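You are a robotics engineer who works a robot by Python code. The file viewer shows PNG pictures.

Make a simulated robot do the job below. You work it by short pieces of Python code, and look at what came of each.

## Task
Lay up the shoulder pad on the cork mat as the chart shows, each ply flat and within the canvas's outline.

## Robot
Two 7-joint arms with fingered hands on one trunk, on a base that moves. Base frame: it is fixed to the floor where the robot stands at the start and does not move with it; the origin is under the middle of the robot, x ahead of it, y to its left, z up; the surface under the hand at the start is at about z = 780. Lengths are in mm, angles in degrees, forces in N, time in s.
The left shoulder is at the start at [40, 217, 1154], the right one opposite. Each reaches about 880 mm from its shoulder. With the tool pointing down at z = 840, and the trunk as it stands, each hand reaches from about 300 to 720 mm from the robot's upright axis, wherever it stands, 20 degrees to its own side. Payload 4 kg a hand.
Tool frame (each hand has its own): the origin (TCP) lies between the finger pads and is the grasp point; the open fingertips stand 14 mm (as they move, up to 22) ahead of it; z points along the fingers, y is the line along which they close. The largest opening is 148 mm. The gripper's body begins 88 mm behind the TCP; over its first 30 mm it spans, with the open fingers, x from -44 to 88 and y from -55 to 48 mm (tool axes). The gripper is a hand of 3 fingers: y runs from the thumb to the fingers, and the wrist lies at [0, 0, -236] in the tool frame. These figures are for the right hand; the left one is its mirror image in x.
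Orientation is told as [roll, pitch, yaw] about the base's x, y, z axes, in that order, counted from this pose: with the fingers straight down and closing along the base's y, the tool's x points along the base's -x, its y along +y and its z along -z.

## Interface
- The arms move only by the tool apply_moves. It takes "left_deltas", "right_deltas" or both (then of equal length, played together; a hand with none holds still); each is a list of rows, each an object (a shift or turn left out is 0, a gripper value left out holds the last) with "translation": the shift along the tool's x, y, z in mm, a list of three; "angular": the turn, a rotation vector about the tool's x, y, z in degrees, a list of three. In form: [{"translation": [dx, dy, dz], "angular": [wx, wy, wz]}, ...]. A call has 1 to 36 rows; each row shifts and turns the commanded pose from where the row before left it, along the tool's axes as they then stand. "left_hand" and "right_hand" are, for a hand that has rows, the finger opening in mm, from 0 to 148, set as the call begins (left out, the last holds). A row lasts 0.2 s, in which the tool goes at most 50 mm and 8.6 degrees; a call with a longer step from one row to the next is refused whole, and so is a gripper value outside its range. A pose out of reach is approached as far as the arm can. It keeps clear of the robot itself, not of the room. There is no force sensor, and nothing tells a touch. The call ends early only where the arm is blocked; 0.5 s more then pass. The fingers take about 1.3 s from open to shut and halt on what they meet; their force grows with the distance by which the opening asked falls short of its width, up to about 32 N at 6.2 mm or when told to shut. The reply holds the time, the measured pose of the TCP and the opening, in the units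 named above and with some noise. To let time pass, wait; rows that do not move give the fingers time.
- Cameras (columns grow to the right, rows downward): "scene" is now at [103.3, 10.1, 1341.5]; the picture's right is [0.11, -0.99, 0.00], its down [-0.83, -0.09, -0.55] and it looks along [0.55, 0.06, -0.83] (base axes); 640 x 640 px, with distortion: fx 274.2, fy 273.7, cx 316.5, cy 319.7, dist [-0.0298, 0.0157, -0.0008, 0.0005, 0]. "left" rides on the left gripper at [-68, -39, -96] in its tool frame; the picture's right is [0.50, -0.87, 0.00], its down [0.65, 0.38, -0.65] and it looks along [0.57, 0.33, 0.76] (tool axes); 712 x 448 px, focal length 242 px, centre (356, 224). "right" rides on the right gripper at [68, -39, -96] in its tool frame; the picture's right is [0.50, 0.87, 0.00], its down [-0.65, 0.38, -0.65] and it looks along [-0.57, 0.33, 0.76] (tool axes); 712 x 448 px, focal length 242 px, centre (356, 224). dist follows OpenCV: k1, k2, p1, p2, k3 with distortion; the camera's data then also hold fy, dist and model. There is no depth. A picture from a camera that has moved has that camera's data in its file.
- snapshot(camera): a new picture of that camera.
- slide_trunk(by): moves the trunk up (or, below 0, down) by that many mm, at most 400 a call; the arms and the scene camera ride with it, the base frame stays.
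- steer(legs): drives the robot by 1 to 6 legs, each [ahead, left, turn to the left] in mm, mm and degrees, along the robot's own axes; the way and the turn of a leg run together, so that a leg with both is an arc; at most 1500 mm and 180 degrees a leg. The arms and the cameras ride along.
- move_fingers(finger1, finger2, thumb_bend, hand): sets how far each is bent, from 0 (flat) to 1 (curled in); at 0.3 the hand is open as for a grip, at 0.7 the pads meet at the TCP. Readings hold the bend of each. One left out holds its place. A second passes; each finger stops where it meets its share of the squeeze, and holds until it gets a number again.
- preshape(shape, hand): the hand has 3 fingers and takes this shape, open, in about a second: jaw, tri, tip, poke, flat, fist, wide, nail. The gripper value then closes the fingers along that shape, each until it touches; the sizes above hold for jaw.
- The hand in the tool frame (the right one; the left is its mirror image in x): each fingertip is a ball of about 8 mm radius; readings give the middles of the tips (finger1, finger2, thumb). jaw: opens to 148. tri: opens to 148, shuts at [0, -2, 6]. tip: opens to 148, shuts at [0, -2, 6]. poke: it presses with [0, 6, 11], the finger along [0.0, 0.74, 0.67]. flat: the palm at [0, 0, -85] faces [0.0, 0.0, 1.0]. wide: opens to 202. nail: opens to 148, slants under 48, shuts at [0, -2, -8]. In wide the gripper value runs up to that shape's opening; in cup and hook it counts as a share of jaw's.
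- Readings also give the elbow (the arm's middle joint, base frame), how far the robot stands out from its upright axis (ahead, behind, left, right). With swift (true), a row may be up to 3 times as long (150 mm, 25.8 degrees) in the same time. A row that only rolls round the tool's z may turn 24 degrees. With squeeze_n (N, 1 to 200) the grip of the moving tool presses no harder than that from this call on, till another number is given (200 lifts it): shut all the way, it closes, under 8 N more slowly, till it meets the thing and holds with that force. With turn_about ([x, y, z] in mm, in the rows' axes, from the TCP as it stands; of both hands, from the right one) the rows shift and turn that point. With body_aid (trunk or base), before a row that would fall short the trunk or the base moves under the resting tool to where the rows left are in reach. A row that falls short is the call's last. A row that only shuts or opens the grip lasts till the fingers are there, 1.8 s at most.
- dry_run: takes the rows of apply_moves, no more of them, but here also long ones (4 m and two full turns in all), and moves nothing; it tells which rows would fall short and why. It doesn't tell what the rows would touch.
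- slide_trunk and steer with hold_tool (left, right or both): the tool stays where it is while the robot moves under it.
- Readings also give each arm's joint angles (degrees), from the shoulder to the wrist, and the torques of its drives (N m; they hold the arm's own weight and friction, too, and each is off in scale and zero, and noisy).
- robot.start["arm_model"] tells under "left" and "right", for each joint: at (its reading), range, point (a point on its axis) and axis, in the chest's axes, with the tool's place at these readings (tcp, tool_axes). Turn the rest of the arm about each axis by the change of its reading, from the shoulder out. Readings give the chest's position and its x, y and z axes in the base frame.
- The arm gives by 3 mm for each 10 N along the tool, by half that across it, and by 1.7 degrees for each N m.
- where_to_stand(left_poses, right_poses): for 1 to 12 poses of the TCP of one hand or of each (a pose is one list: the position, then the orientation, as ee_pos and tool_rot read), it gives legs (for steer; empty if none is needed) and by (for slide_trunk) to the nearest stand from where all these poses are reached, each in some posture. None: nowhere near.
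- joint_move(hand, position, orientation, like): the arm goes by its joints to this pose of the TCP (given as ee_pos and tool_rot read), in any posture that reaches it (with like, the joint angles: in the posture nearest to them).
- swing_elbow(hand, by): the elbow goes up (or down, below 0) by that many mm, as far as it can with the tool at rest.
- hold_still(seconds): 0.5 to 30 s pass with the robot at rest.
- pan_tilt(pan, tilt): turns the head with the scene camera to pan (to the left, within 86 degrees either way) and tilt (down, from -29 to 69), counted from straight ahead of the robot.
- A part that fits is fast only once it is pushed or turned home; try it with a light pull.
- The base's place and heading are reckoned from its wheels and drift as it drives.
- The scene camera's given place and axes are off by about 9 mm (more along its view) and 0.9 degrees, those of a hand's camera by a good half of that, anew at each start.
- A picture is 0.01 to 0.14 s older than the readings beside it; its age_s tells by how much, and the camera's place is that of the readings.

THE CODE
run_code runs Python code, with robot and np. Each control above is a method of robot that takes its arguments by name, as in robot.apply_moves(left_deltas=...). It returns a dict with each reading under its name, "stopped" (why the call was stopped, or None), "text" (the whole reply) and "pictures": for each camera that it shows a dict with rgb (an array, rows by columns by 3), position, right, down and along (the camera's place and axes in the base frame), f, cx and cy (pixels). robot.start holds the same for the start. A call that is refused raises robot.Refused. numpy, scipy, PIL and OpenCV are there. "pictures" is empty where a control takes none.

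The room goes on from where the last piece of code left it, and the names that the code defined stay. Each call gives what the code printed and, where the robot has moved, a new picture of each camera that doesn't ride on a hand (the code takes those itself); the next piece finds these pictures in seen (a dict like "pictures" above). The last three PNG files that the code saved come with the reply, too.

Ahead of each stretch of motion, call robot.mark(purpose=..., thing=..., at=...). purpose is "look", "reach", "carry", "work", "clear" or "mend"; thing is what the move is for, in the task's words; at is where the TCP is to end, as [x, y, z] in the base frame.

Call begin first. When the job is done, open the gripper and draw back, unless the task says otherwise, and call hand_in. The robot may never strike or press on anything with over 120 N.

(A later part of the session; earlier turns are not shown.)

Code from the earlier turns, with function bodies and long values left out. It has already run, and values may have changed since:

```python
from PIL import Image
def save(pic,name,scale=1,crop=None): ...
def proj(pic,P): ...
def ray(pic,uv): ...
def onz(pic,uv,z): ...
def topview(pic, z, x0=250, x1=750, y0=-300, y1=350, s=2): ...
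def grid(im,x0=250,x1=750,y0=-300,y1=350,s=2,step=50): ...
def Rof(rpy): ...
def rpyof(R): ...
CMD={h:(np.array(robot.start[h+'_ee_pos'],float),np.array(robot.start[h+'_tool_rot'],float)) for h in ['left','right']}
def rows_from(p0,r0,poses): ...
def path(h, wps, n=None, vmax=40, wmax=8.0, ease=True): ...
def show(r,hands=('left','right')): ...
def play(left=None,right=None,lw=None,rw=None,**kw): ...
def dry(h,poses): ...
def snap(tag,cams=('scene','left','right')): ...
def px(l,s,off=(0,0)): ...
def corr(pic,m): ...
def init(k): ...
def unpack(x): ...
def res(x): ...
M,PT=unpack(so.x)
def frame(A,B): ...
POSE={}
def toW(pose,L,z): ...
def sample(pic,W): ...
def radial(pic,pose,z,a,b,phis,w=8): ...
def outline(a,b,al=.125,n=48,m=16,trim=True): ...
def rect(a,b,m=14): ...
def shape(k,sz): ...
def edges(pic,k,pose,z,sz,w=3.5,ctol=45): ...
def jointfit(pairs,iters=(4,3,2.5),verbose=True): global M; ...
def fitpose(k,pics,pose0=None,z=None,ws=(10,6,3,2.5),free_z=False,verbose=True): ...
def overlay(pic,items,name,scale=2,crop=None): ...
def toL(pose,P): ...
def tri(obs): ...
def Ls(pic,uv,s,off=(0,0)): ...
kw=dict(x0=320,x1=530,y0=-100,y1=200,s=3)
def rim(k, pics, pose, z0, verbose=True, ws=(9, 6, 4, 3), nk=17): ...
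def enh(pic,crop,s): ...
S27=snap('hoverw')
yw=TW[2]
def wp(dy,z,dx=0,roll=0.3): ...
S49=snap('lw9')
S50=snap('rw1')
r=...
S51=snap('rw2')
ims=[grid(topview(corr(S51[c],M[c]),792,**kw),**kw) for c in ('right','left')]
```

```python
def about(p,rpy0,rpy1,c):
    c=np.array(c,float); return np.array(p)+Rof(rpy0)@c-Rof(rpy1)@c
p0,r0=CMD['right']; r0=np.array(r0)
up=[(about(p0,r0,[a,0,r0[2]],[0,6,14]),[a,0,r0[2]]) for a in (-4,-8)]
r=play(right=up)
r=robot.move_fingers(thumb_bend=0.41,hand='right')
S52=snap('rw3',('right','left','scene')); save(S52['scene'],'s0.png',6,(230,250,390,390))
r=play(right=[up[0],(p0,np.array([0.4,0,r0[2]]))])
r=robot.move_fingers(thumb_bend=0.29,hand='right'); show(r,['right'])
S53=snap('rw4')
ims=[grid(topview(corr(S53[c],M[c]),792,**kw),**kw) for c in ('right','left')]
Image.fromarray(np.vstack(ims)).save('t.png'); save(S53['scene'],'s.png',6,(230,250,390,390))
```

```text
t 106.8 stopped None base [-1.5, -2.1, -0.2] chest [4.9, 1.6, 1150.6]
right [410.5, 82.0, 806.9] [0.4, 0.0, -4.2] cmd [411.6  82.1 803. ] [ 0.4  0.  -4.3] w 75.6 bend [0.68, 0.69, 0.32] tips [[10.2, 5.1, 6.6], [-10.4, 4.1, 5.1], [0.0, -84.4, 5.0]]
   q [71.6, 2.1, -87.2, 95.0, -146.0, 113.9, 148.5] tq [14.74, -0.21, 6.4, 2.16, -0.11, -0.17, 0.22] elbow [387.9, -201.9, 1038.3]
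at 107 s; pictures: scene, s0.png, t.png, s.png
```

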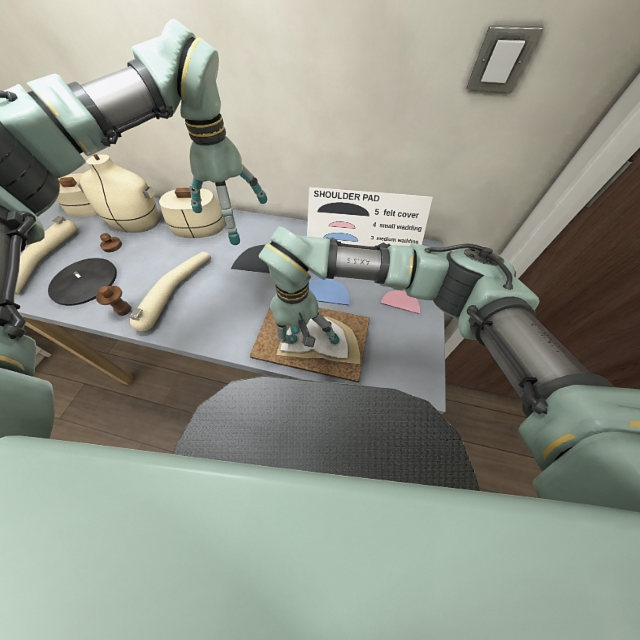

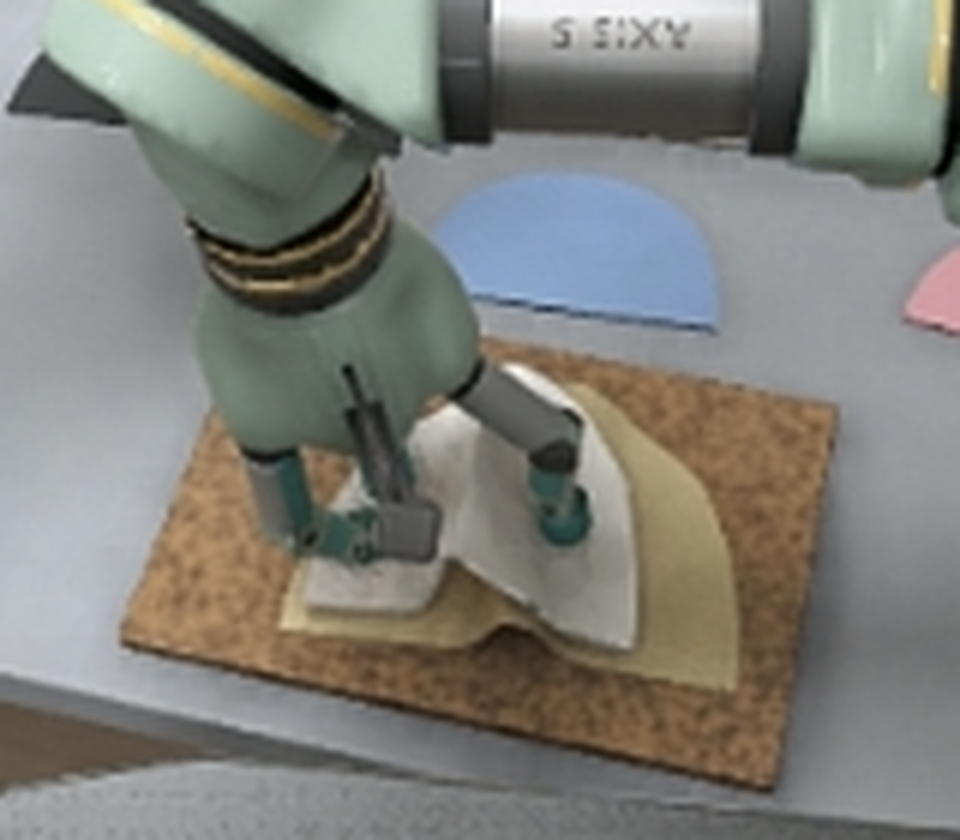

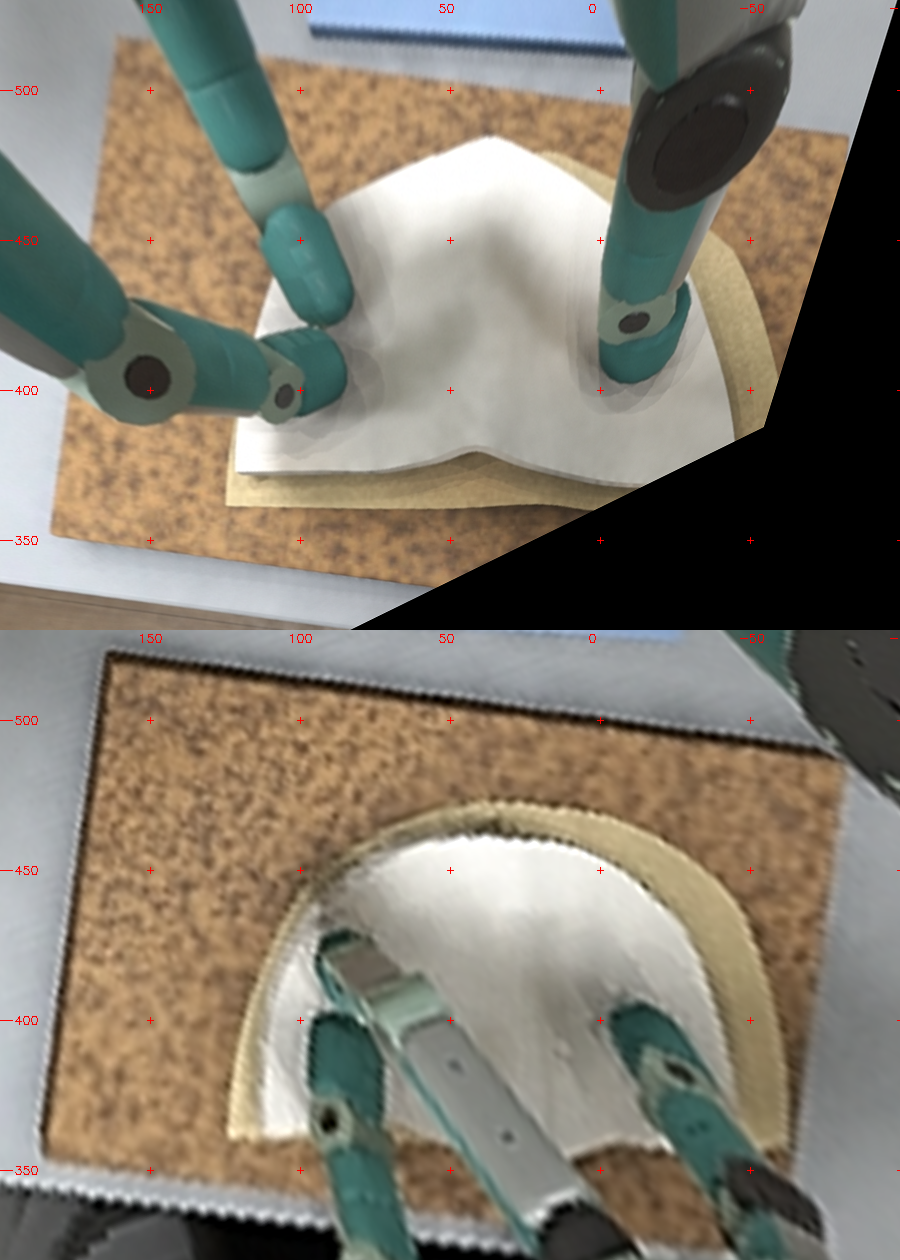

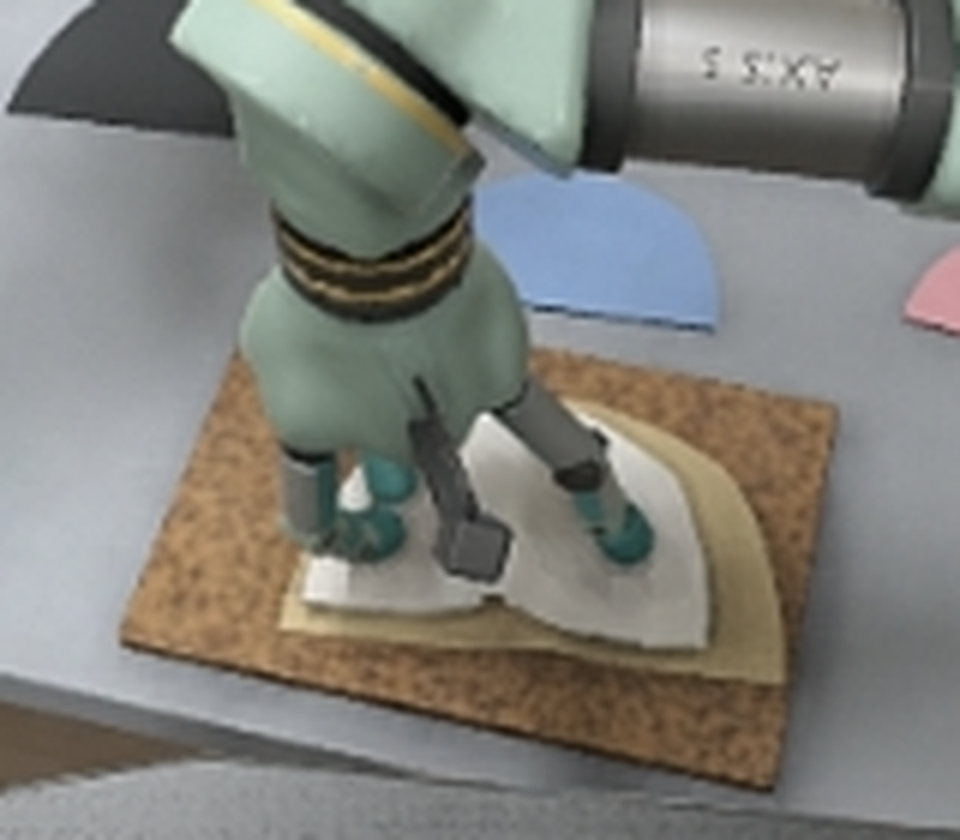

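```python
robot.mark(purpose='clear',thing='large wadding',at=[415,45,850])
p0,r0=CMD['right']
r=play(right=[(p0+[0,0,6],r0),(p0+[0,0,18],r0),(p0+[0,-3,32],r0)])
r=play(right=path('right',[([412,60,852],[-1,0,yw]),([413,40,856],[-2,0,yw])],n=3),rw=48); show(r,['right'])
S54=snap('offw')
ims=[grid(topview(corr(S54[c],M[c]),792,**kw),**kw) for c in ('right','left')]
Image.fromarray(np.vstack(ims)).save('t.png'); save(S54['scene'],'s.png',6,(230,250,390,390)); save(S54['right'],'r.png',2)
```

```text
t 109.2 stopped None base [-1.5, -2.1, -0.2] chest [5.0, 1.7, 1151.6]
right [411.6, 39.2, 857.7] [-1.9, -0.2, -4.2] cmd [413.  40. 856.] [-2.   0.  -4.3] w 55.0 bend [0.57, 0.57, 0.53] tips [[27.7, 15.5, 6.1], [-28.0, 15.6, 5.7], [-0.1, -40.1, 5.5]]
   q [77.7, 7.2, -85.9, 102.5, -142.2, 119.5, 147.9] tq [18.45, -1.38, 8.47, 1.89, 0.12, -0.11, 0.14] elbow [395.7, -232.4, 1077.3]
at 109 s; pictures: scene, t.png, s.png, r.png
```

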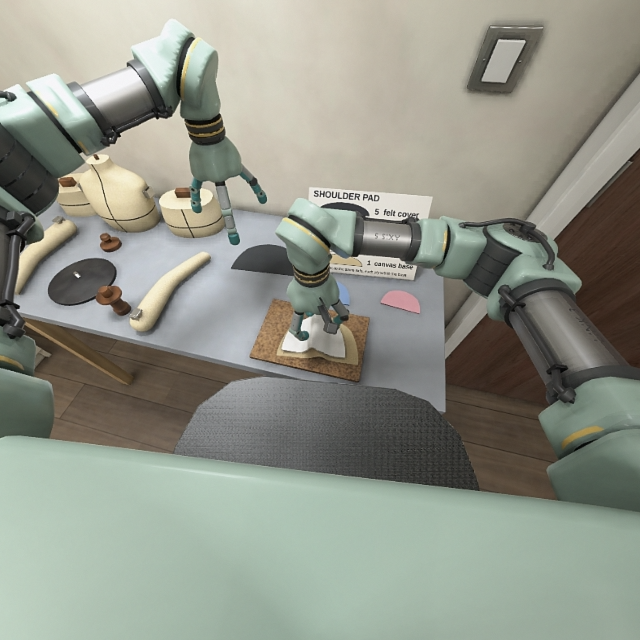

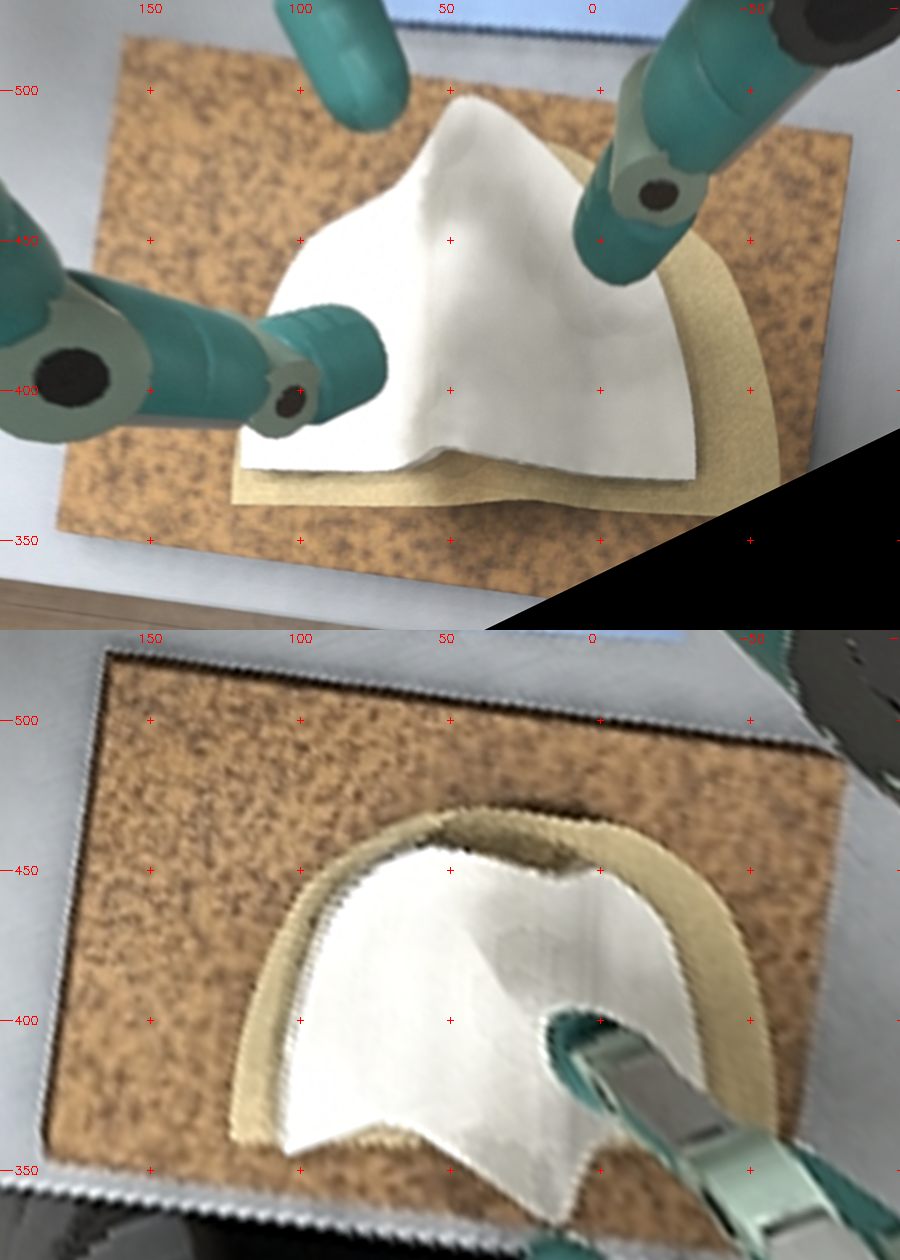

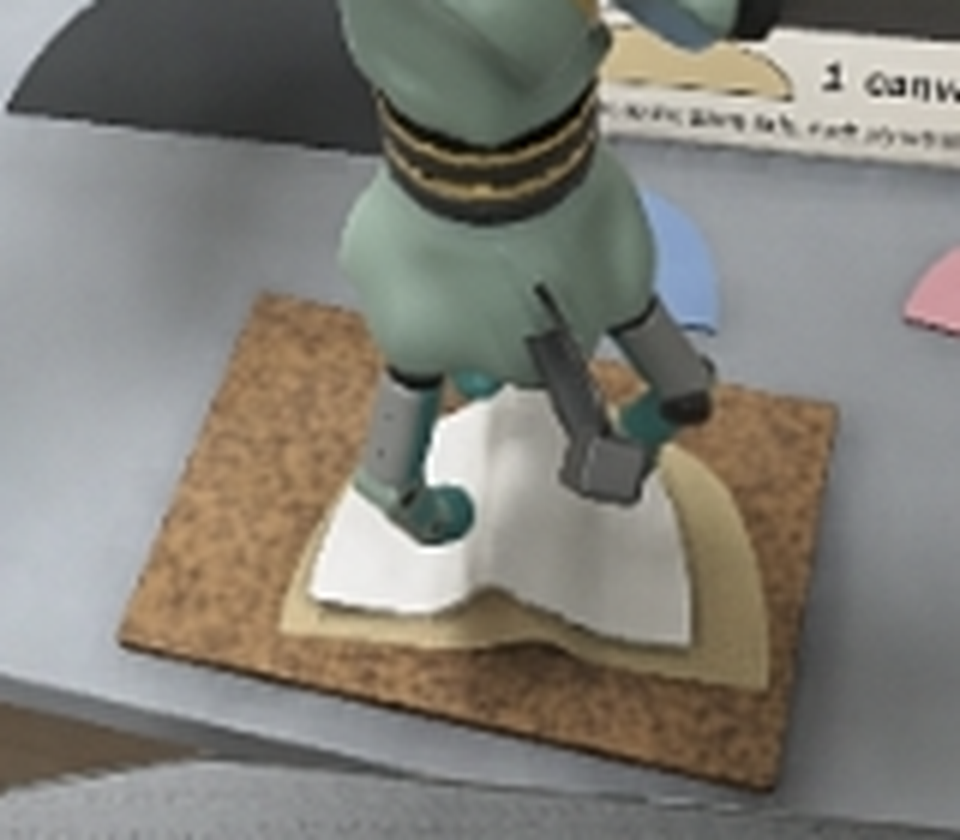

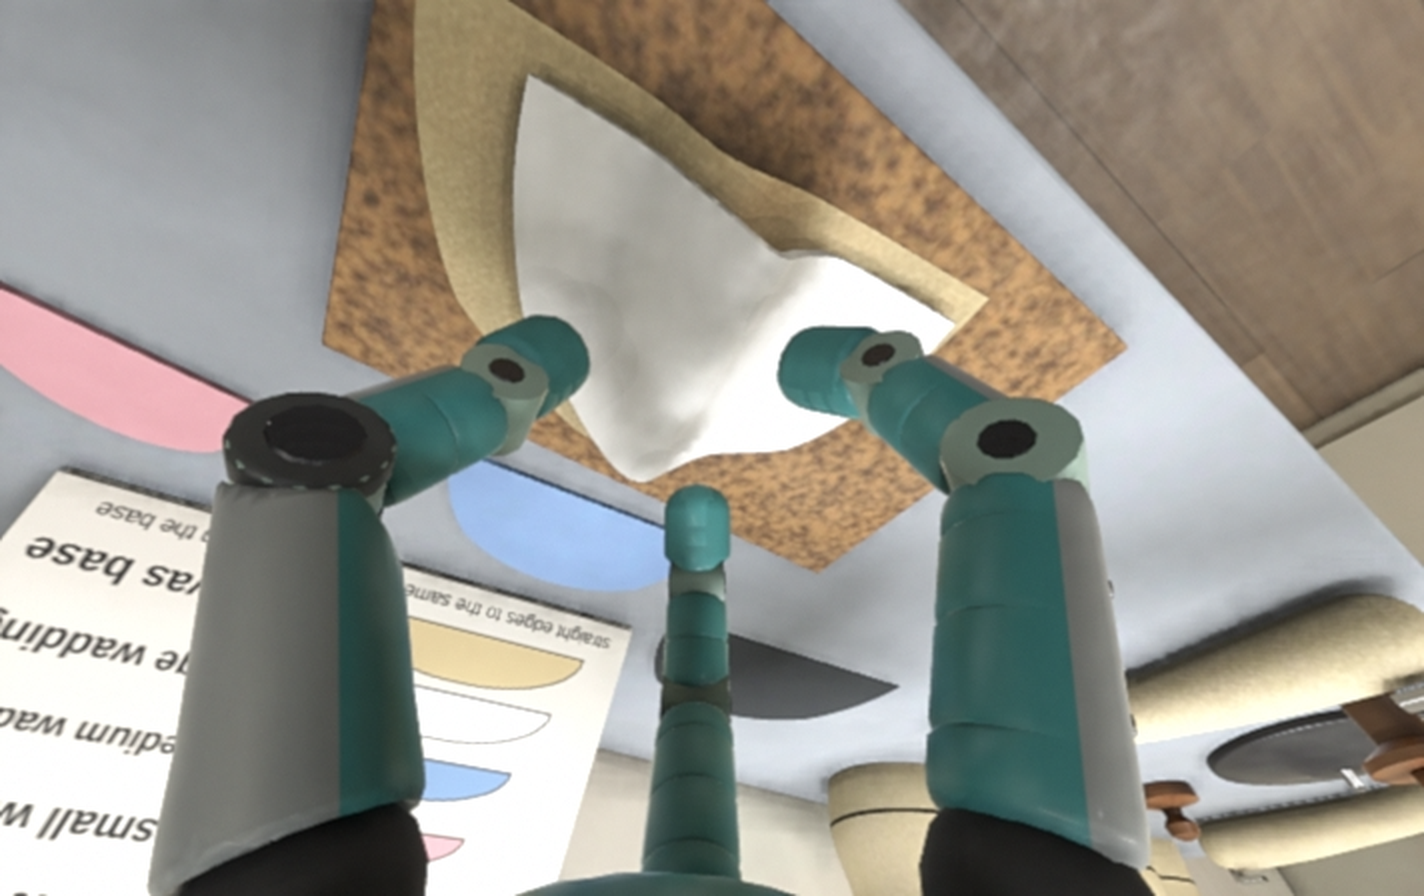

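```python
def lt(u,v,S,kwv=kw,half=1):
    # pixel of the stacked top view (half 0 right cam, 1 left cam) back to the camera's pixel
    c=('right','left')[half]; hh=int((kwv['x1']-kwv['x0'])*kwv['s'])
    P=[kwv['x1']-(v-half*hh+.5)/kwv['s'],kwv['y1']-(u+.5)/kwv['s'],792]
    return (S[c],proj(corr(S[c],M[c]),P))
S=S54
pts={'w crest near':[Ls(S['right'],(783,252),2),Ls(S['scene'],(490,587),6,(230,250)),lt(552,1226,S)],
'w crest far':[Ls(S['right'],(640,481),2),lt(560,880,S)],
'w L corner':[Ls(S['right'],(953,322),2),Ls(S['scene'],(309,595),6,(230,250)),lt(286,1156,S)],
'w R corner':[Ls(S['right'],(528,74),2),Ls(S['scene'],(691,644),6,(230,250))],
'c L corner':[Ls(S['right'],(989,298),2),Ls(S['scene'],(279,631),6,(230,250)),lt(229,1139,S)],
'c crest near':[Ls(S['right'],(735,160),2),Ls(S['scene'],(545,643),6,(230,250))]}
for k,o in pts.items():
    a=tri(o); print(k,a,'mat-local',toL(POSE['m'],a))
print('c R corner',toL(POSE['m'],onz(corr(S['scene'],M['scene']),Ls(S['scene'],(768,690),6,(230,250))[1],791.5)[0]))
q=corr(S['right'],M['right'])
for uv in ((322,344),(372,2),(1126,347),(819,573)): print(toL(POSE['m'],onz(q,Ls(S['right'],uv,2)[1],790.4)[0]))
q=corr(S27['right'],M['right'])
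for uv in ((380,450),(802,524)): print('S27',toL(POSE['m'],onz(q,Ls(S['right'],uv,2)[1],790.4)[0]))
```

```text
w crest near [370.33  44.25 824.89] mat-local [-46.69 -11.8 ]
w crest far [469.09  40.16 821.62] mat-local [51.71 -2.4 ]
w L corner [369.92 111.26 804.73] mat-local [-56.23  54.52]
w R corner [369.8  -31.09 793.13] mat-local [-36.94 -86.52]
c L corner [360.66 123.05 791.72] mat-local [-67.02  64.94]
c crest near [362.58  24.56 797.68] mat-local [-51.68 -32.37]
c R corner [ -48.08 -117.05]
[  85.67 -124.12]
[ -28.06 -125.05]
[-82.03 122.7 ]
[ 85.32 124.01]
S27 [  81.45 -127.61]
S27 [ -82.38 -128.09]
at 109 s; pictures: none, as the robot has not moved
```

```python
MY=POSE['m'][2]
def hp(bx,by,z,dyaw=0,roll=-6,fy=15.5):
    # hand pose with the middle of the two finger balls over mat-local (bx,by); z is the TCP height for zero roll
    rpy=np.array([roll,0,MY+dyaw]); b=toW(POSE['m'],[bx,by],z-6)
    return (b-Rof(rpy)@np.array([0,fy,6])+[0.5,0.8,0],rpy)
robot.mark(purpose='work',thing='large wadding',at=hp(2,-25,807,5.5)[0].tolist())
Rp=[hp(2,-10.5,848,5.5,-4),hp(2,-11,839,5.5),hp(2,-14,833,5.5),hp(2,-18.5,827,5.5),hp(2,-22,820,5.5),hp(2,-24,813,5.5),hp(2,-25,808,5.5),hp(2,-25,804,5.5)]
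r=play(right=Rp); show(r,['right'])
S55=snap('pressw')
ims=[grid(topview(corr(S55[c],M[c]),792,**kw),**kw) for c in ('right','left')]
Image.fromarray(np.vstack(ims)).save('t.png'); save(S55['scene'],'s.png',6,(230,250,390,390)); save(S55['right'],'r.png',2)
```

```text
t 111.2 stopped None base [-1.5, -2.1, -0.2] chest [4.5, 1.8, 1151.6]
right [415.6, 10.7, 808.2] [-5.9, -0.2, -2.6] cmd [416.7  10.6 805.6] [-6.   0.  -2.3] w 47.6 bend [0.57, 0.57, 0.57] tips [[27.8, 14.7, 5.4], [-28.5, 14.9, 6.0], [0.2, -32.2, 5.8]]
   q [74.9, 9.2, -91.1, 101.1, -144.5, 117.1, 145.5] tq [15.84, -0.36, 7.07, 1.72, -0.11, -0.19, 0.17] elbow [392.9, -244.3, 1055.5]
at 111 s; pictures: scene, t.png, s.png, r.png
```

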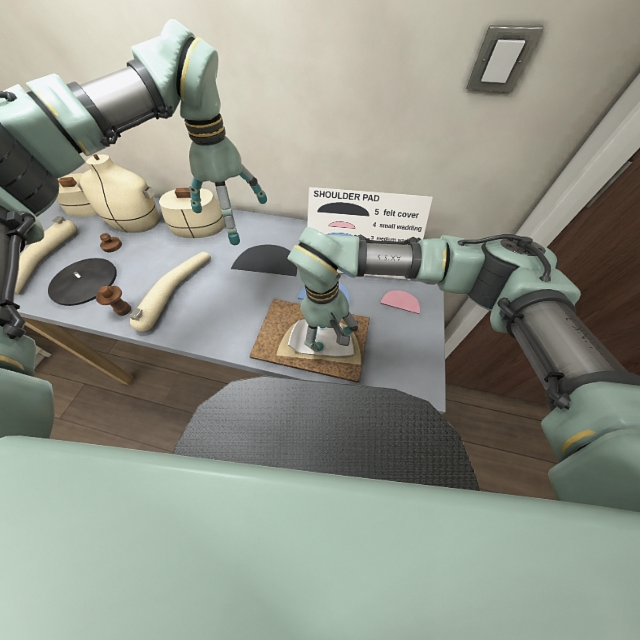

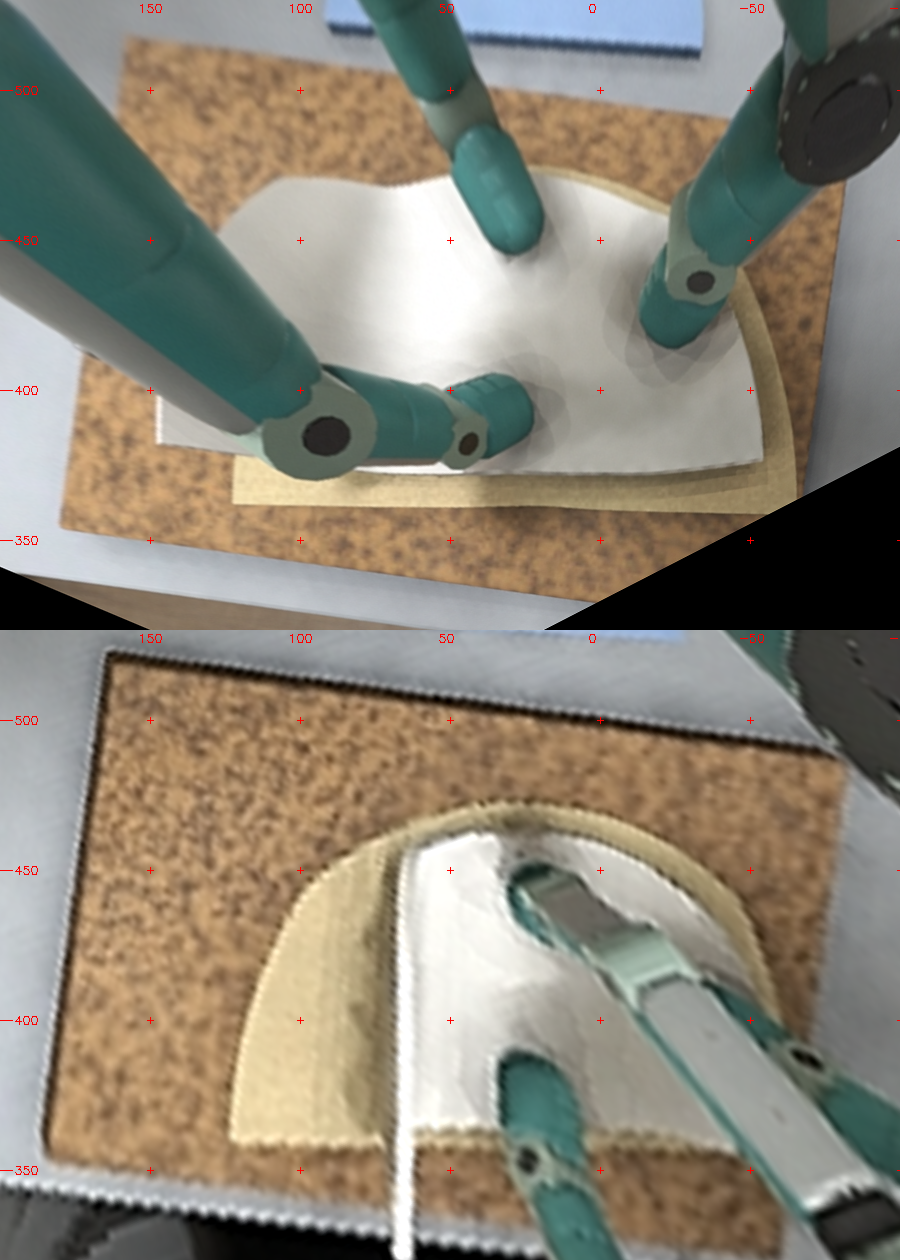

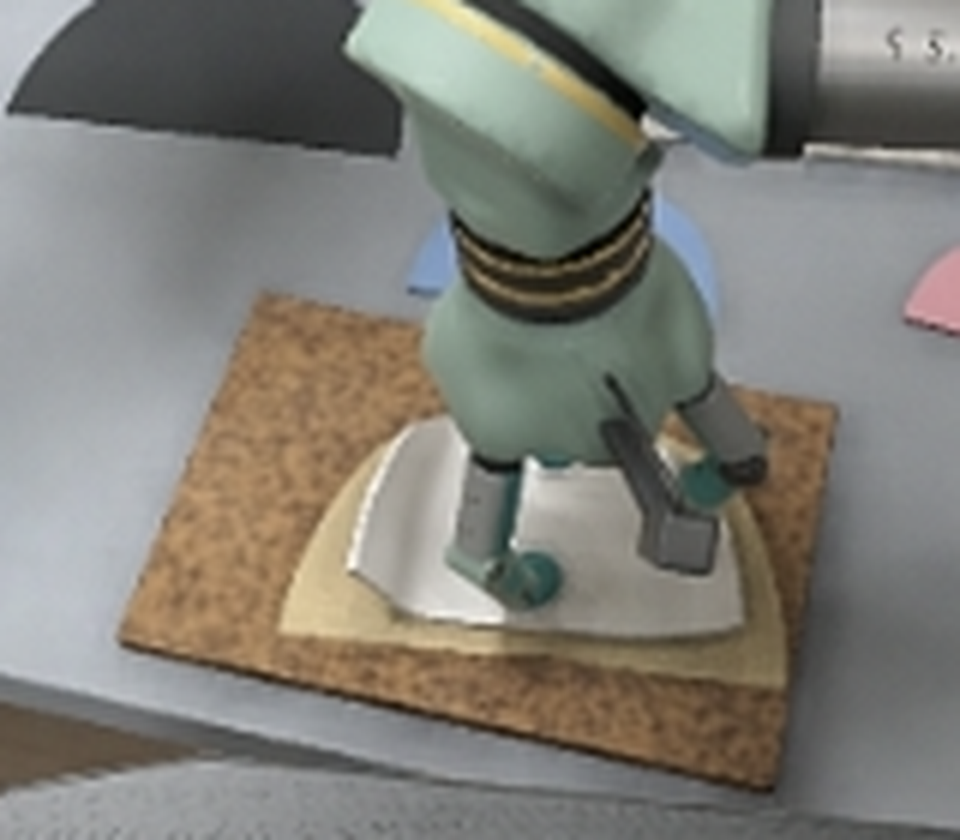

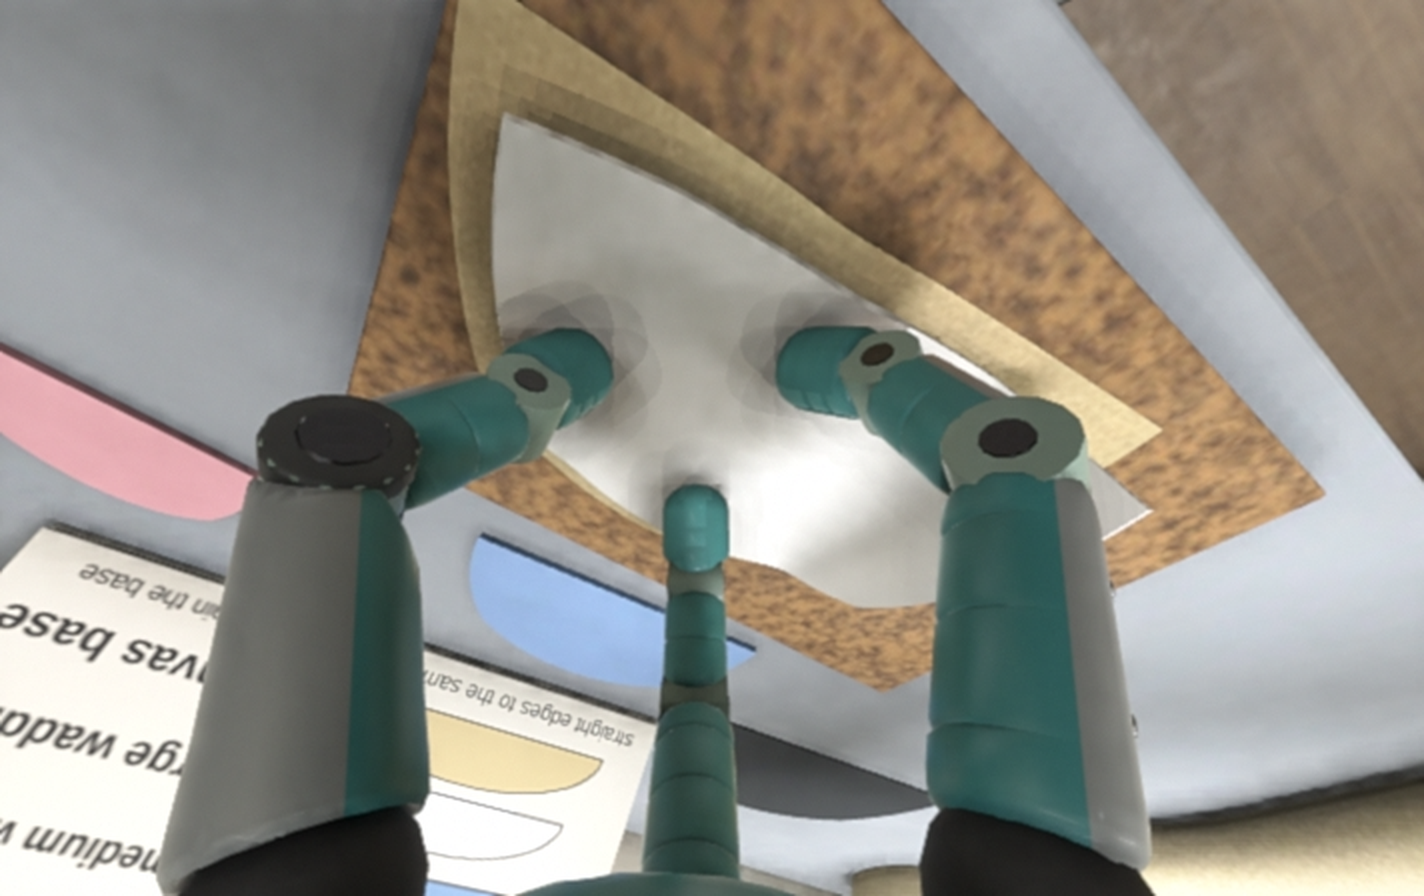

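```python
robot.mark(purpose='mend',thing='large wadding',at=hp(2,-137.5,798.3,0)[0].tolist())
r=play(right=[hp(2,-29,804,5),hp(2,-37,804,4.2),hp(2,-46,804,3.4),hp(2,-52,804,3)]); show(r,['right'])
S56=snap('drag1')
fitpose('m',[S56['left'],S56['scene']],ws=(6,3)); fitpose('m',[S54['left'],S54['scene']],ws=(6,3))
kw3=dict(x0=300,x1=530,y0=-240,y1=200,s=2.5)
ims=[grid(topview(corr(S56[c],M[c]),791,**kw3),**kw3) for c in ('right','left')]
Image.fromarray(np.vstack(ims)).save('t.png')
```

```text
t 112.5 stopped None base [-1.5, -2.1, -0.2] chest [4.3, 1.9, 1151.6]
right [411.0, -15.2, 809.7] [-5.6, 0.0, -5.0] cmd [412.3 -16.1 805.6] [-6.   0.  -4.8] w 47.0 bend [0.57, 0.57, 0.57] tips [[27.5, 15.6, 5.6], [-27.1, 16.9, 6.0], [0.2, -32.2, 5.8]]
   q [74.5, 13.4, -90.5, 105.1, -144.7, 117.5, 147.3] tq [15.51, -0.16, 5.83, 1.65, 0.19, 0.27, 0.13] elbow [391.4, -274.2, 1054.5]
m pose [418.12  49.93  -7.66] z 790.4 n [38, 37] mad px 0.14 p90 1.34
m pose [418.12  49.89  -7.71] z 790.4 n [41, 49] mad px 0.14 p90 1.41
at 112 s; pictures: scene, t.png
```

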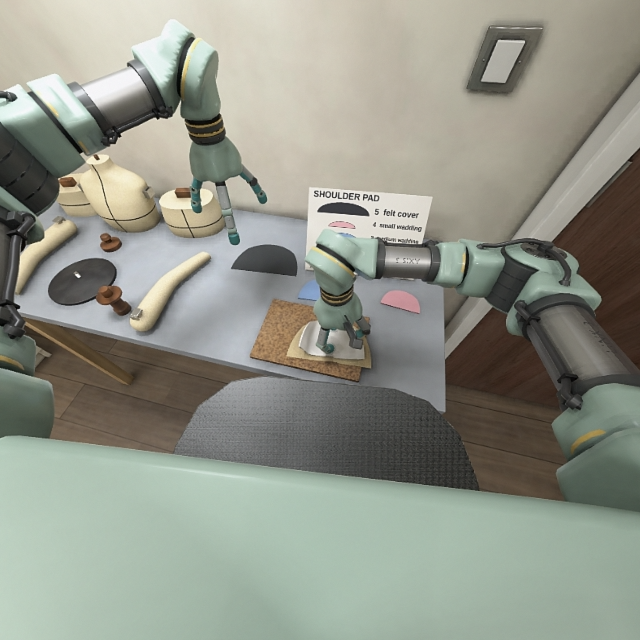

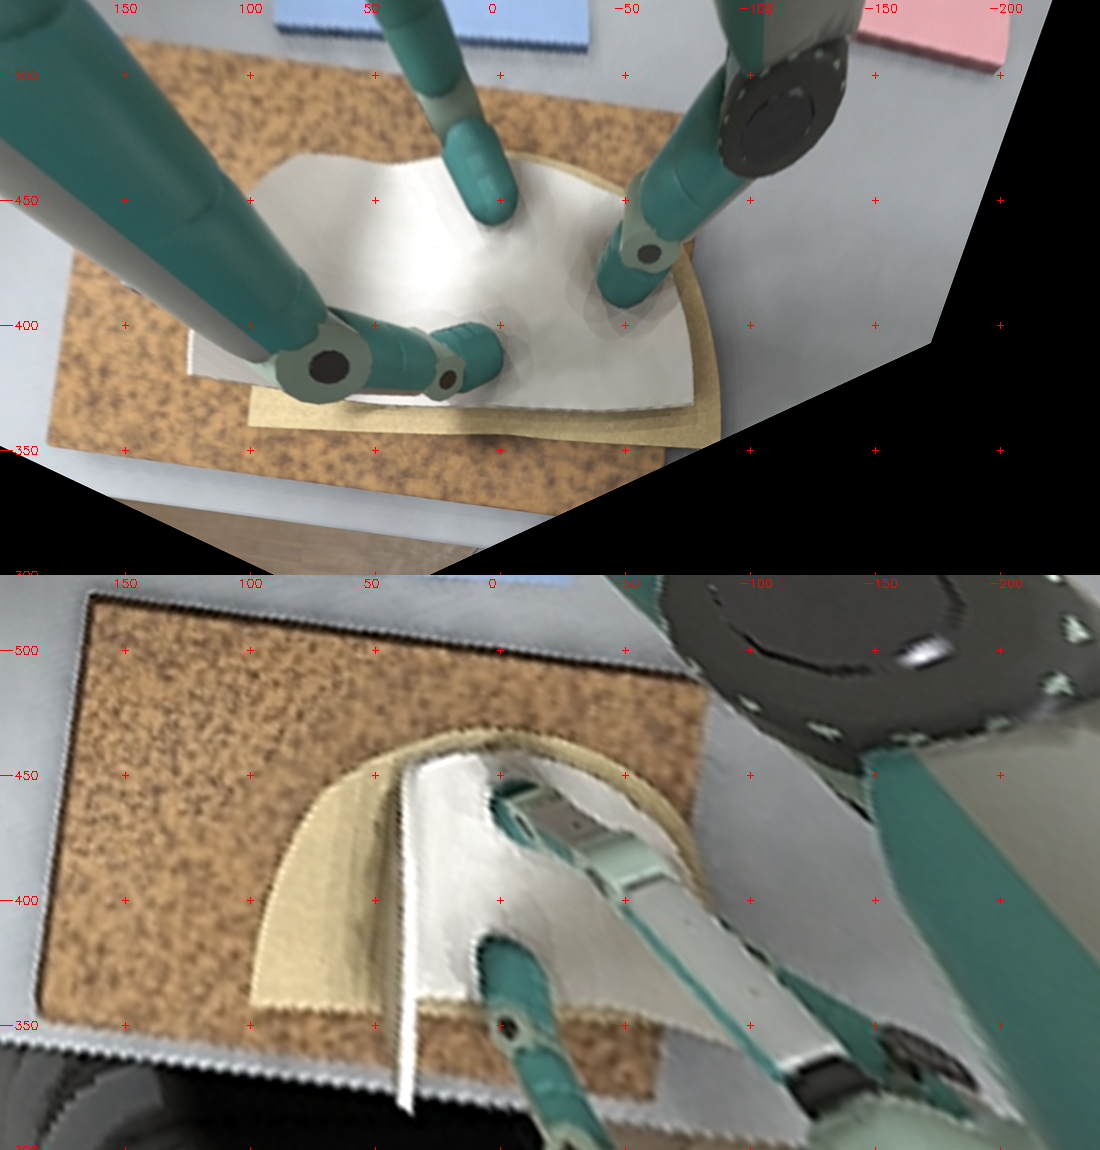

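```python
import inspect
print(CMD, MY)
P=snap('s44',['scene','left','right'])
save(P['scene'],'a.png',6,(230,250,390,390))
save(P['left'],'b.png',5,(330,170,530,330))
save(P['right'],'c.png',2,None)
```

```text
{'left': (array([590., 240., 985.]), array([ 0.,  0., 50.])), 'right': (array([412.34, -16.14, 805.59]), array([-6.  ,  0.  , -4.84]))} -7.836421496309188
at 112 s; pictures: a.png, b.png, c.png
```

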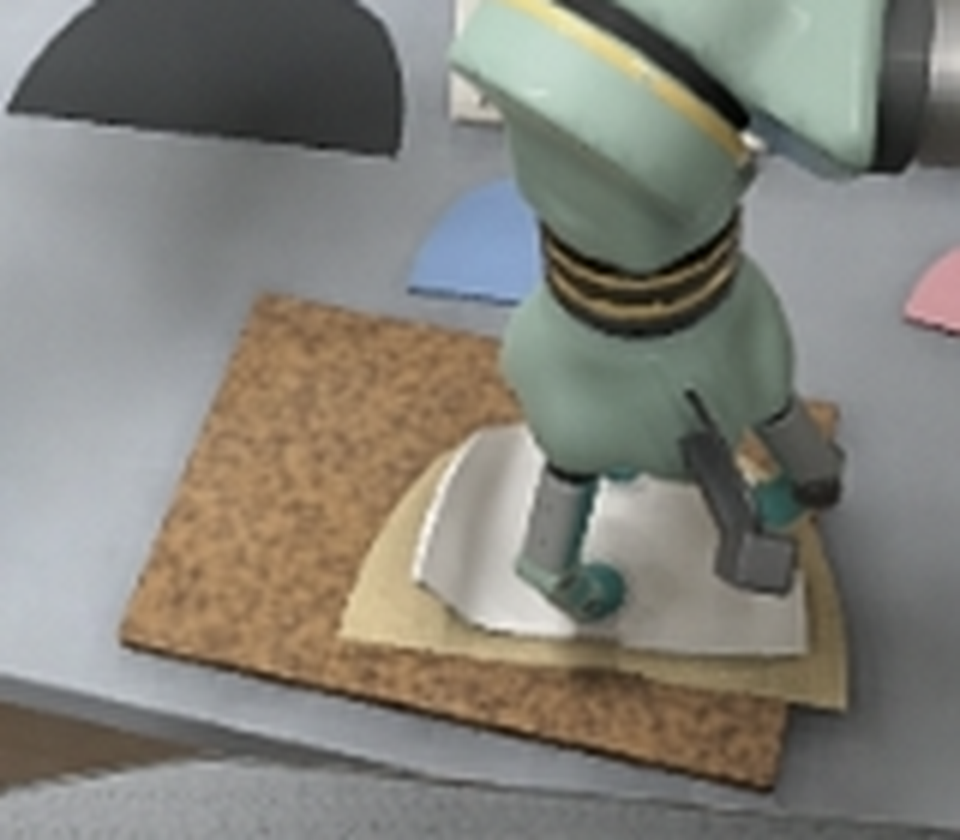

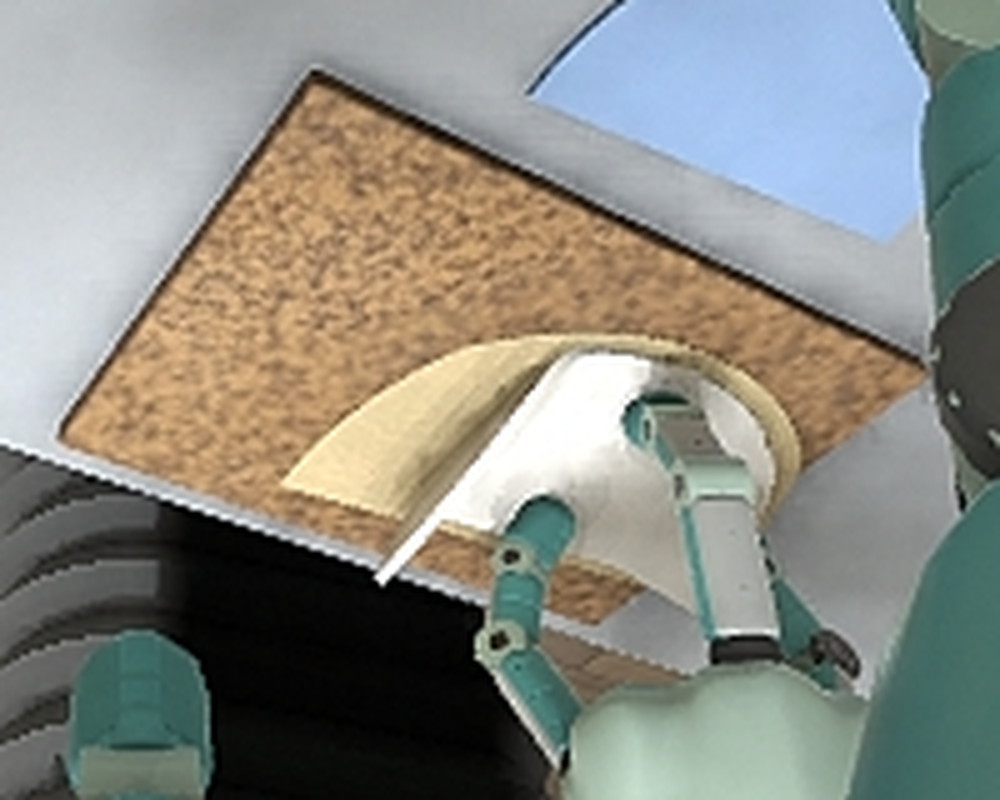

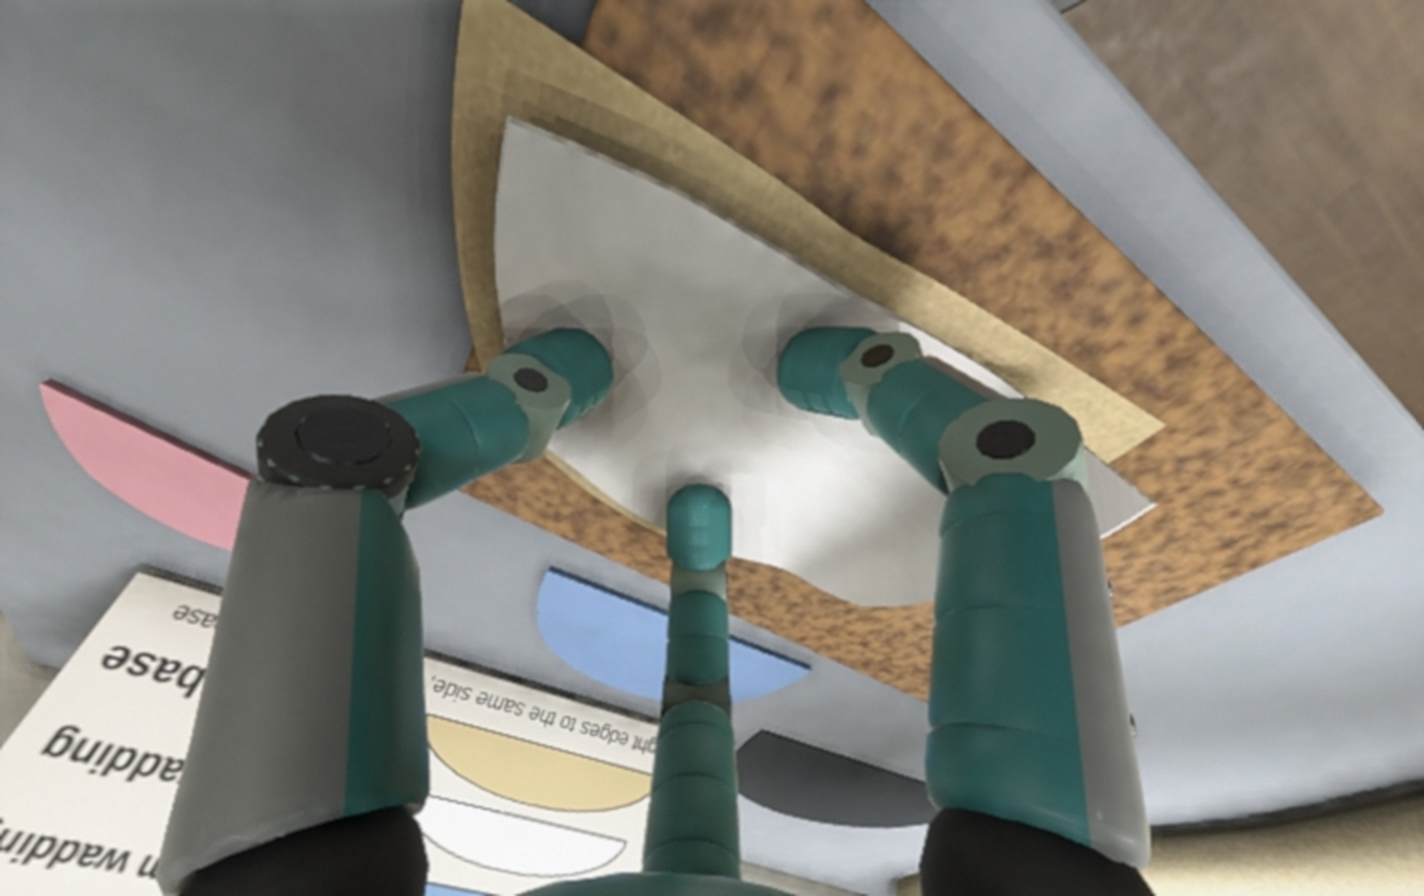

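```python
robot.mark(purpose='mend',thing='large wadding',at=[float(v) for v in hp(2,-124,804,0)[0]])
r=play(right=path('right',[hp(2,-124,804,0)],vmax=16)); show(r,['right'])
P=snap('s45',['scene','left','right'])
save(P['scene'],'a.png',6,(270,250,430,390))
save(P['left'],'b.png',5,(370,170,570,330))
save(P['right'],'c.png',2,None)
```

```text
t 114.1 stopped None base [-1.5, -2.1, -0.2] chest [4.7, 0.2, 1151.5]
right [400.3, -86.7, 808.4] [-5.5, -0.4, -7.8] cmd [401.8 -87.4 805.6] [-6.   0.  -7.8] w 47.1 bend [0.57, 0.57, 0.57] tips [[27.5, 15.6, 5.6], [-28.0, 16.4, 5.8], [0.2, -32.2, 5.8]]
   q [73.8, 24.8, -90.3, 114.9, -145.5, 117.3, 148.7] tq [15.13, 1.28, 5.85, 2.06, -0.11, 0.13, 0.21] elbow [370.1, -340.6, 1056.0]
at 114 s; pictures: scene, a.png, b.png, c.png
```

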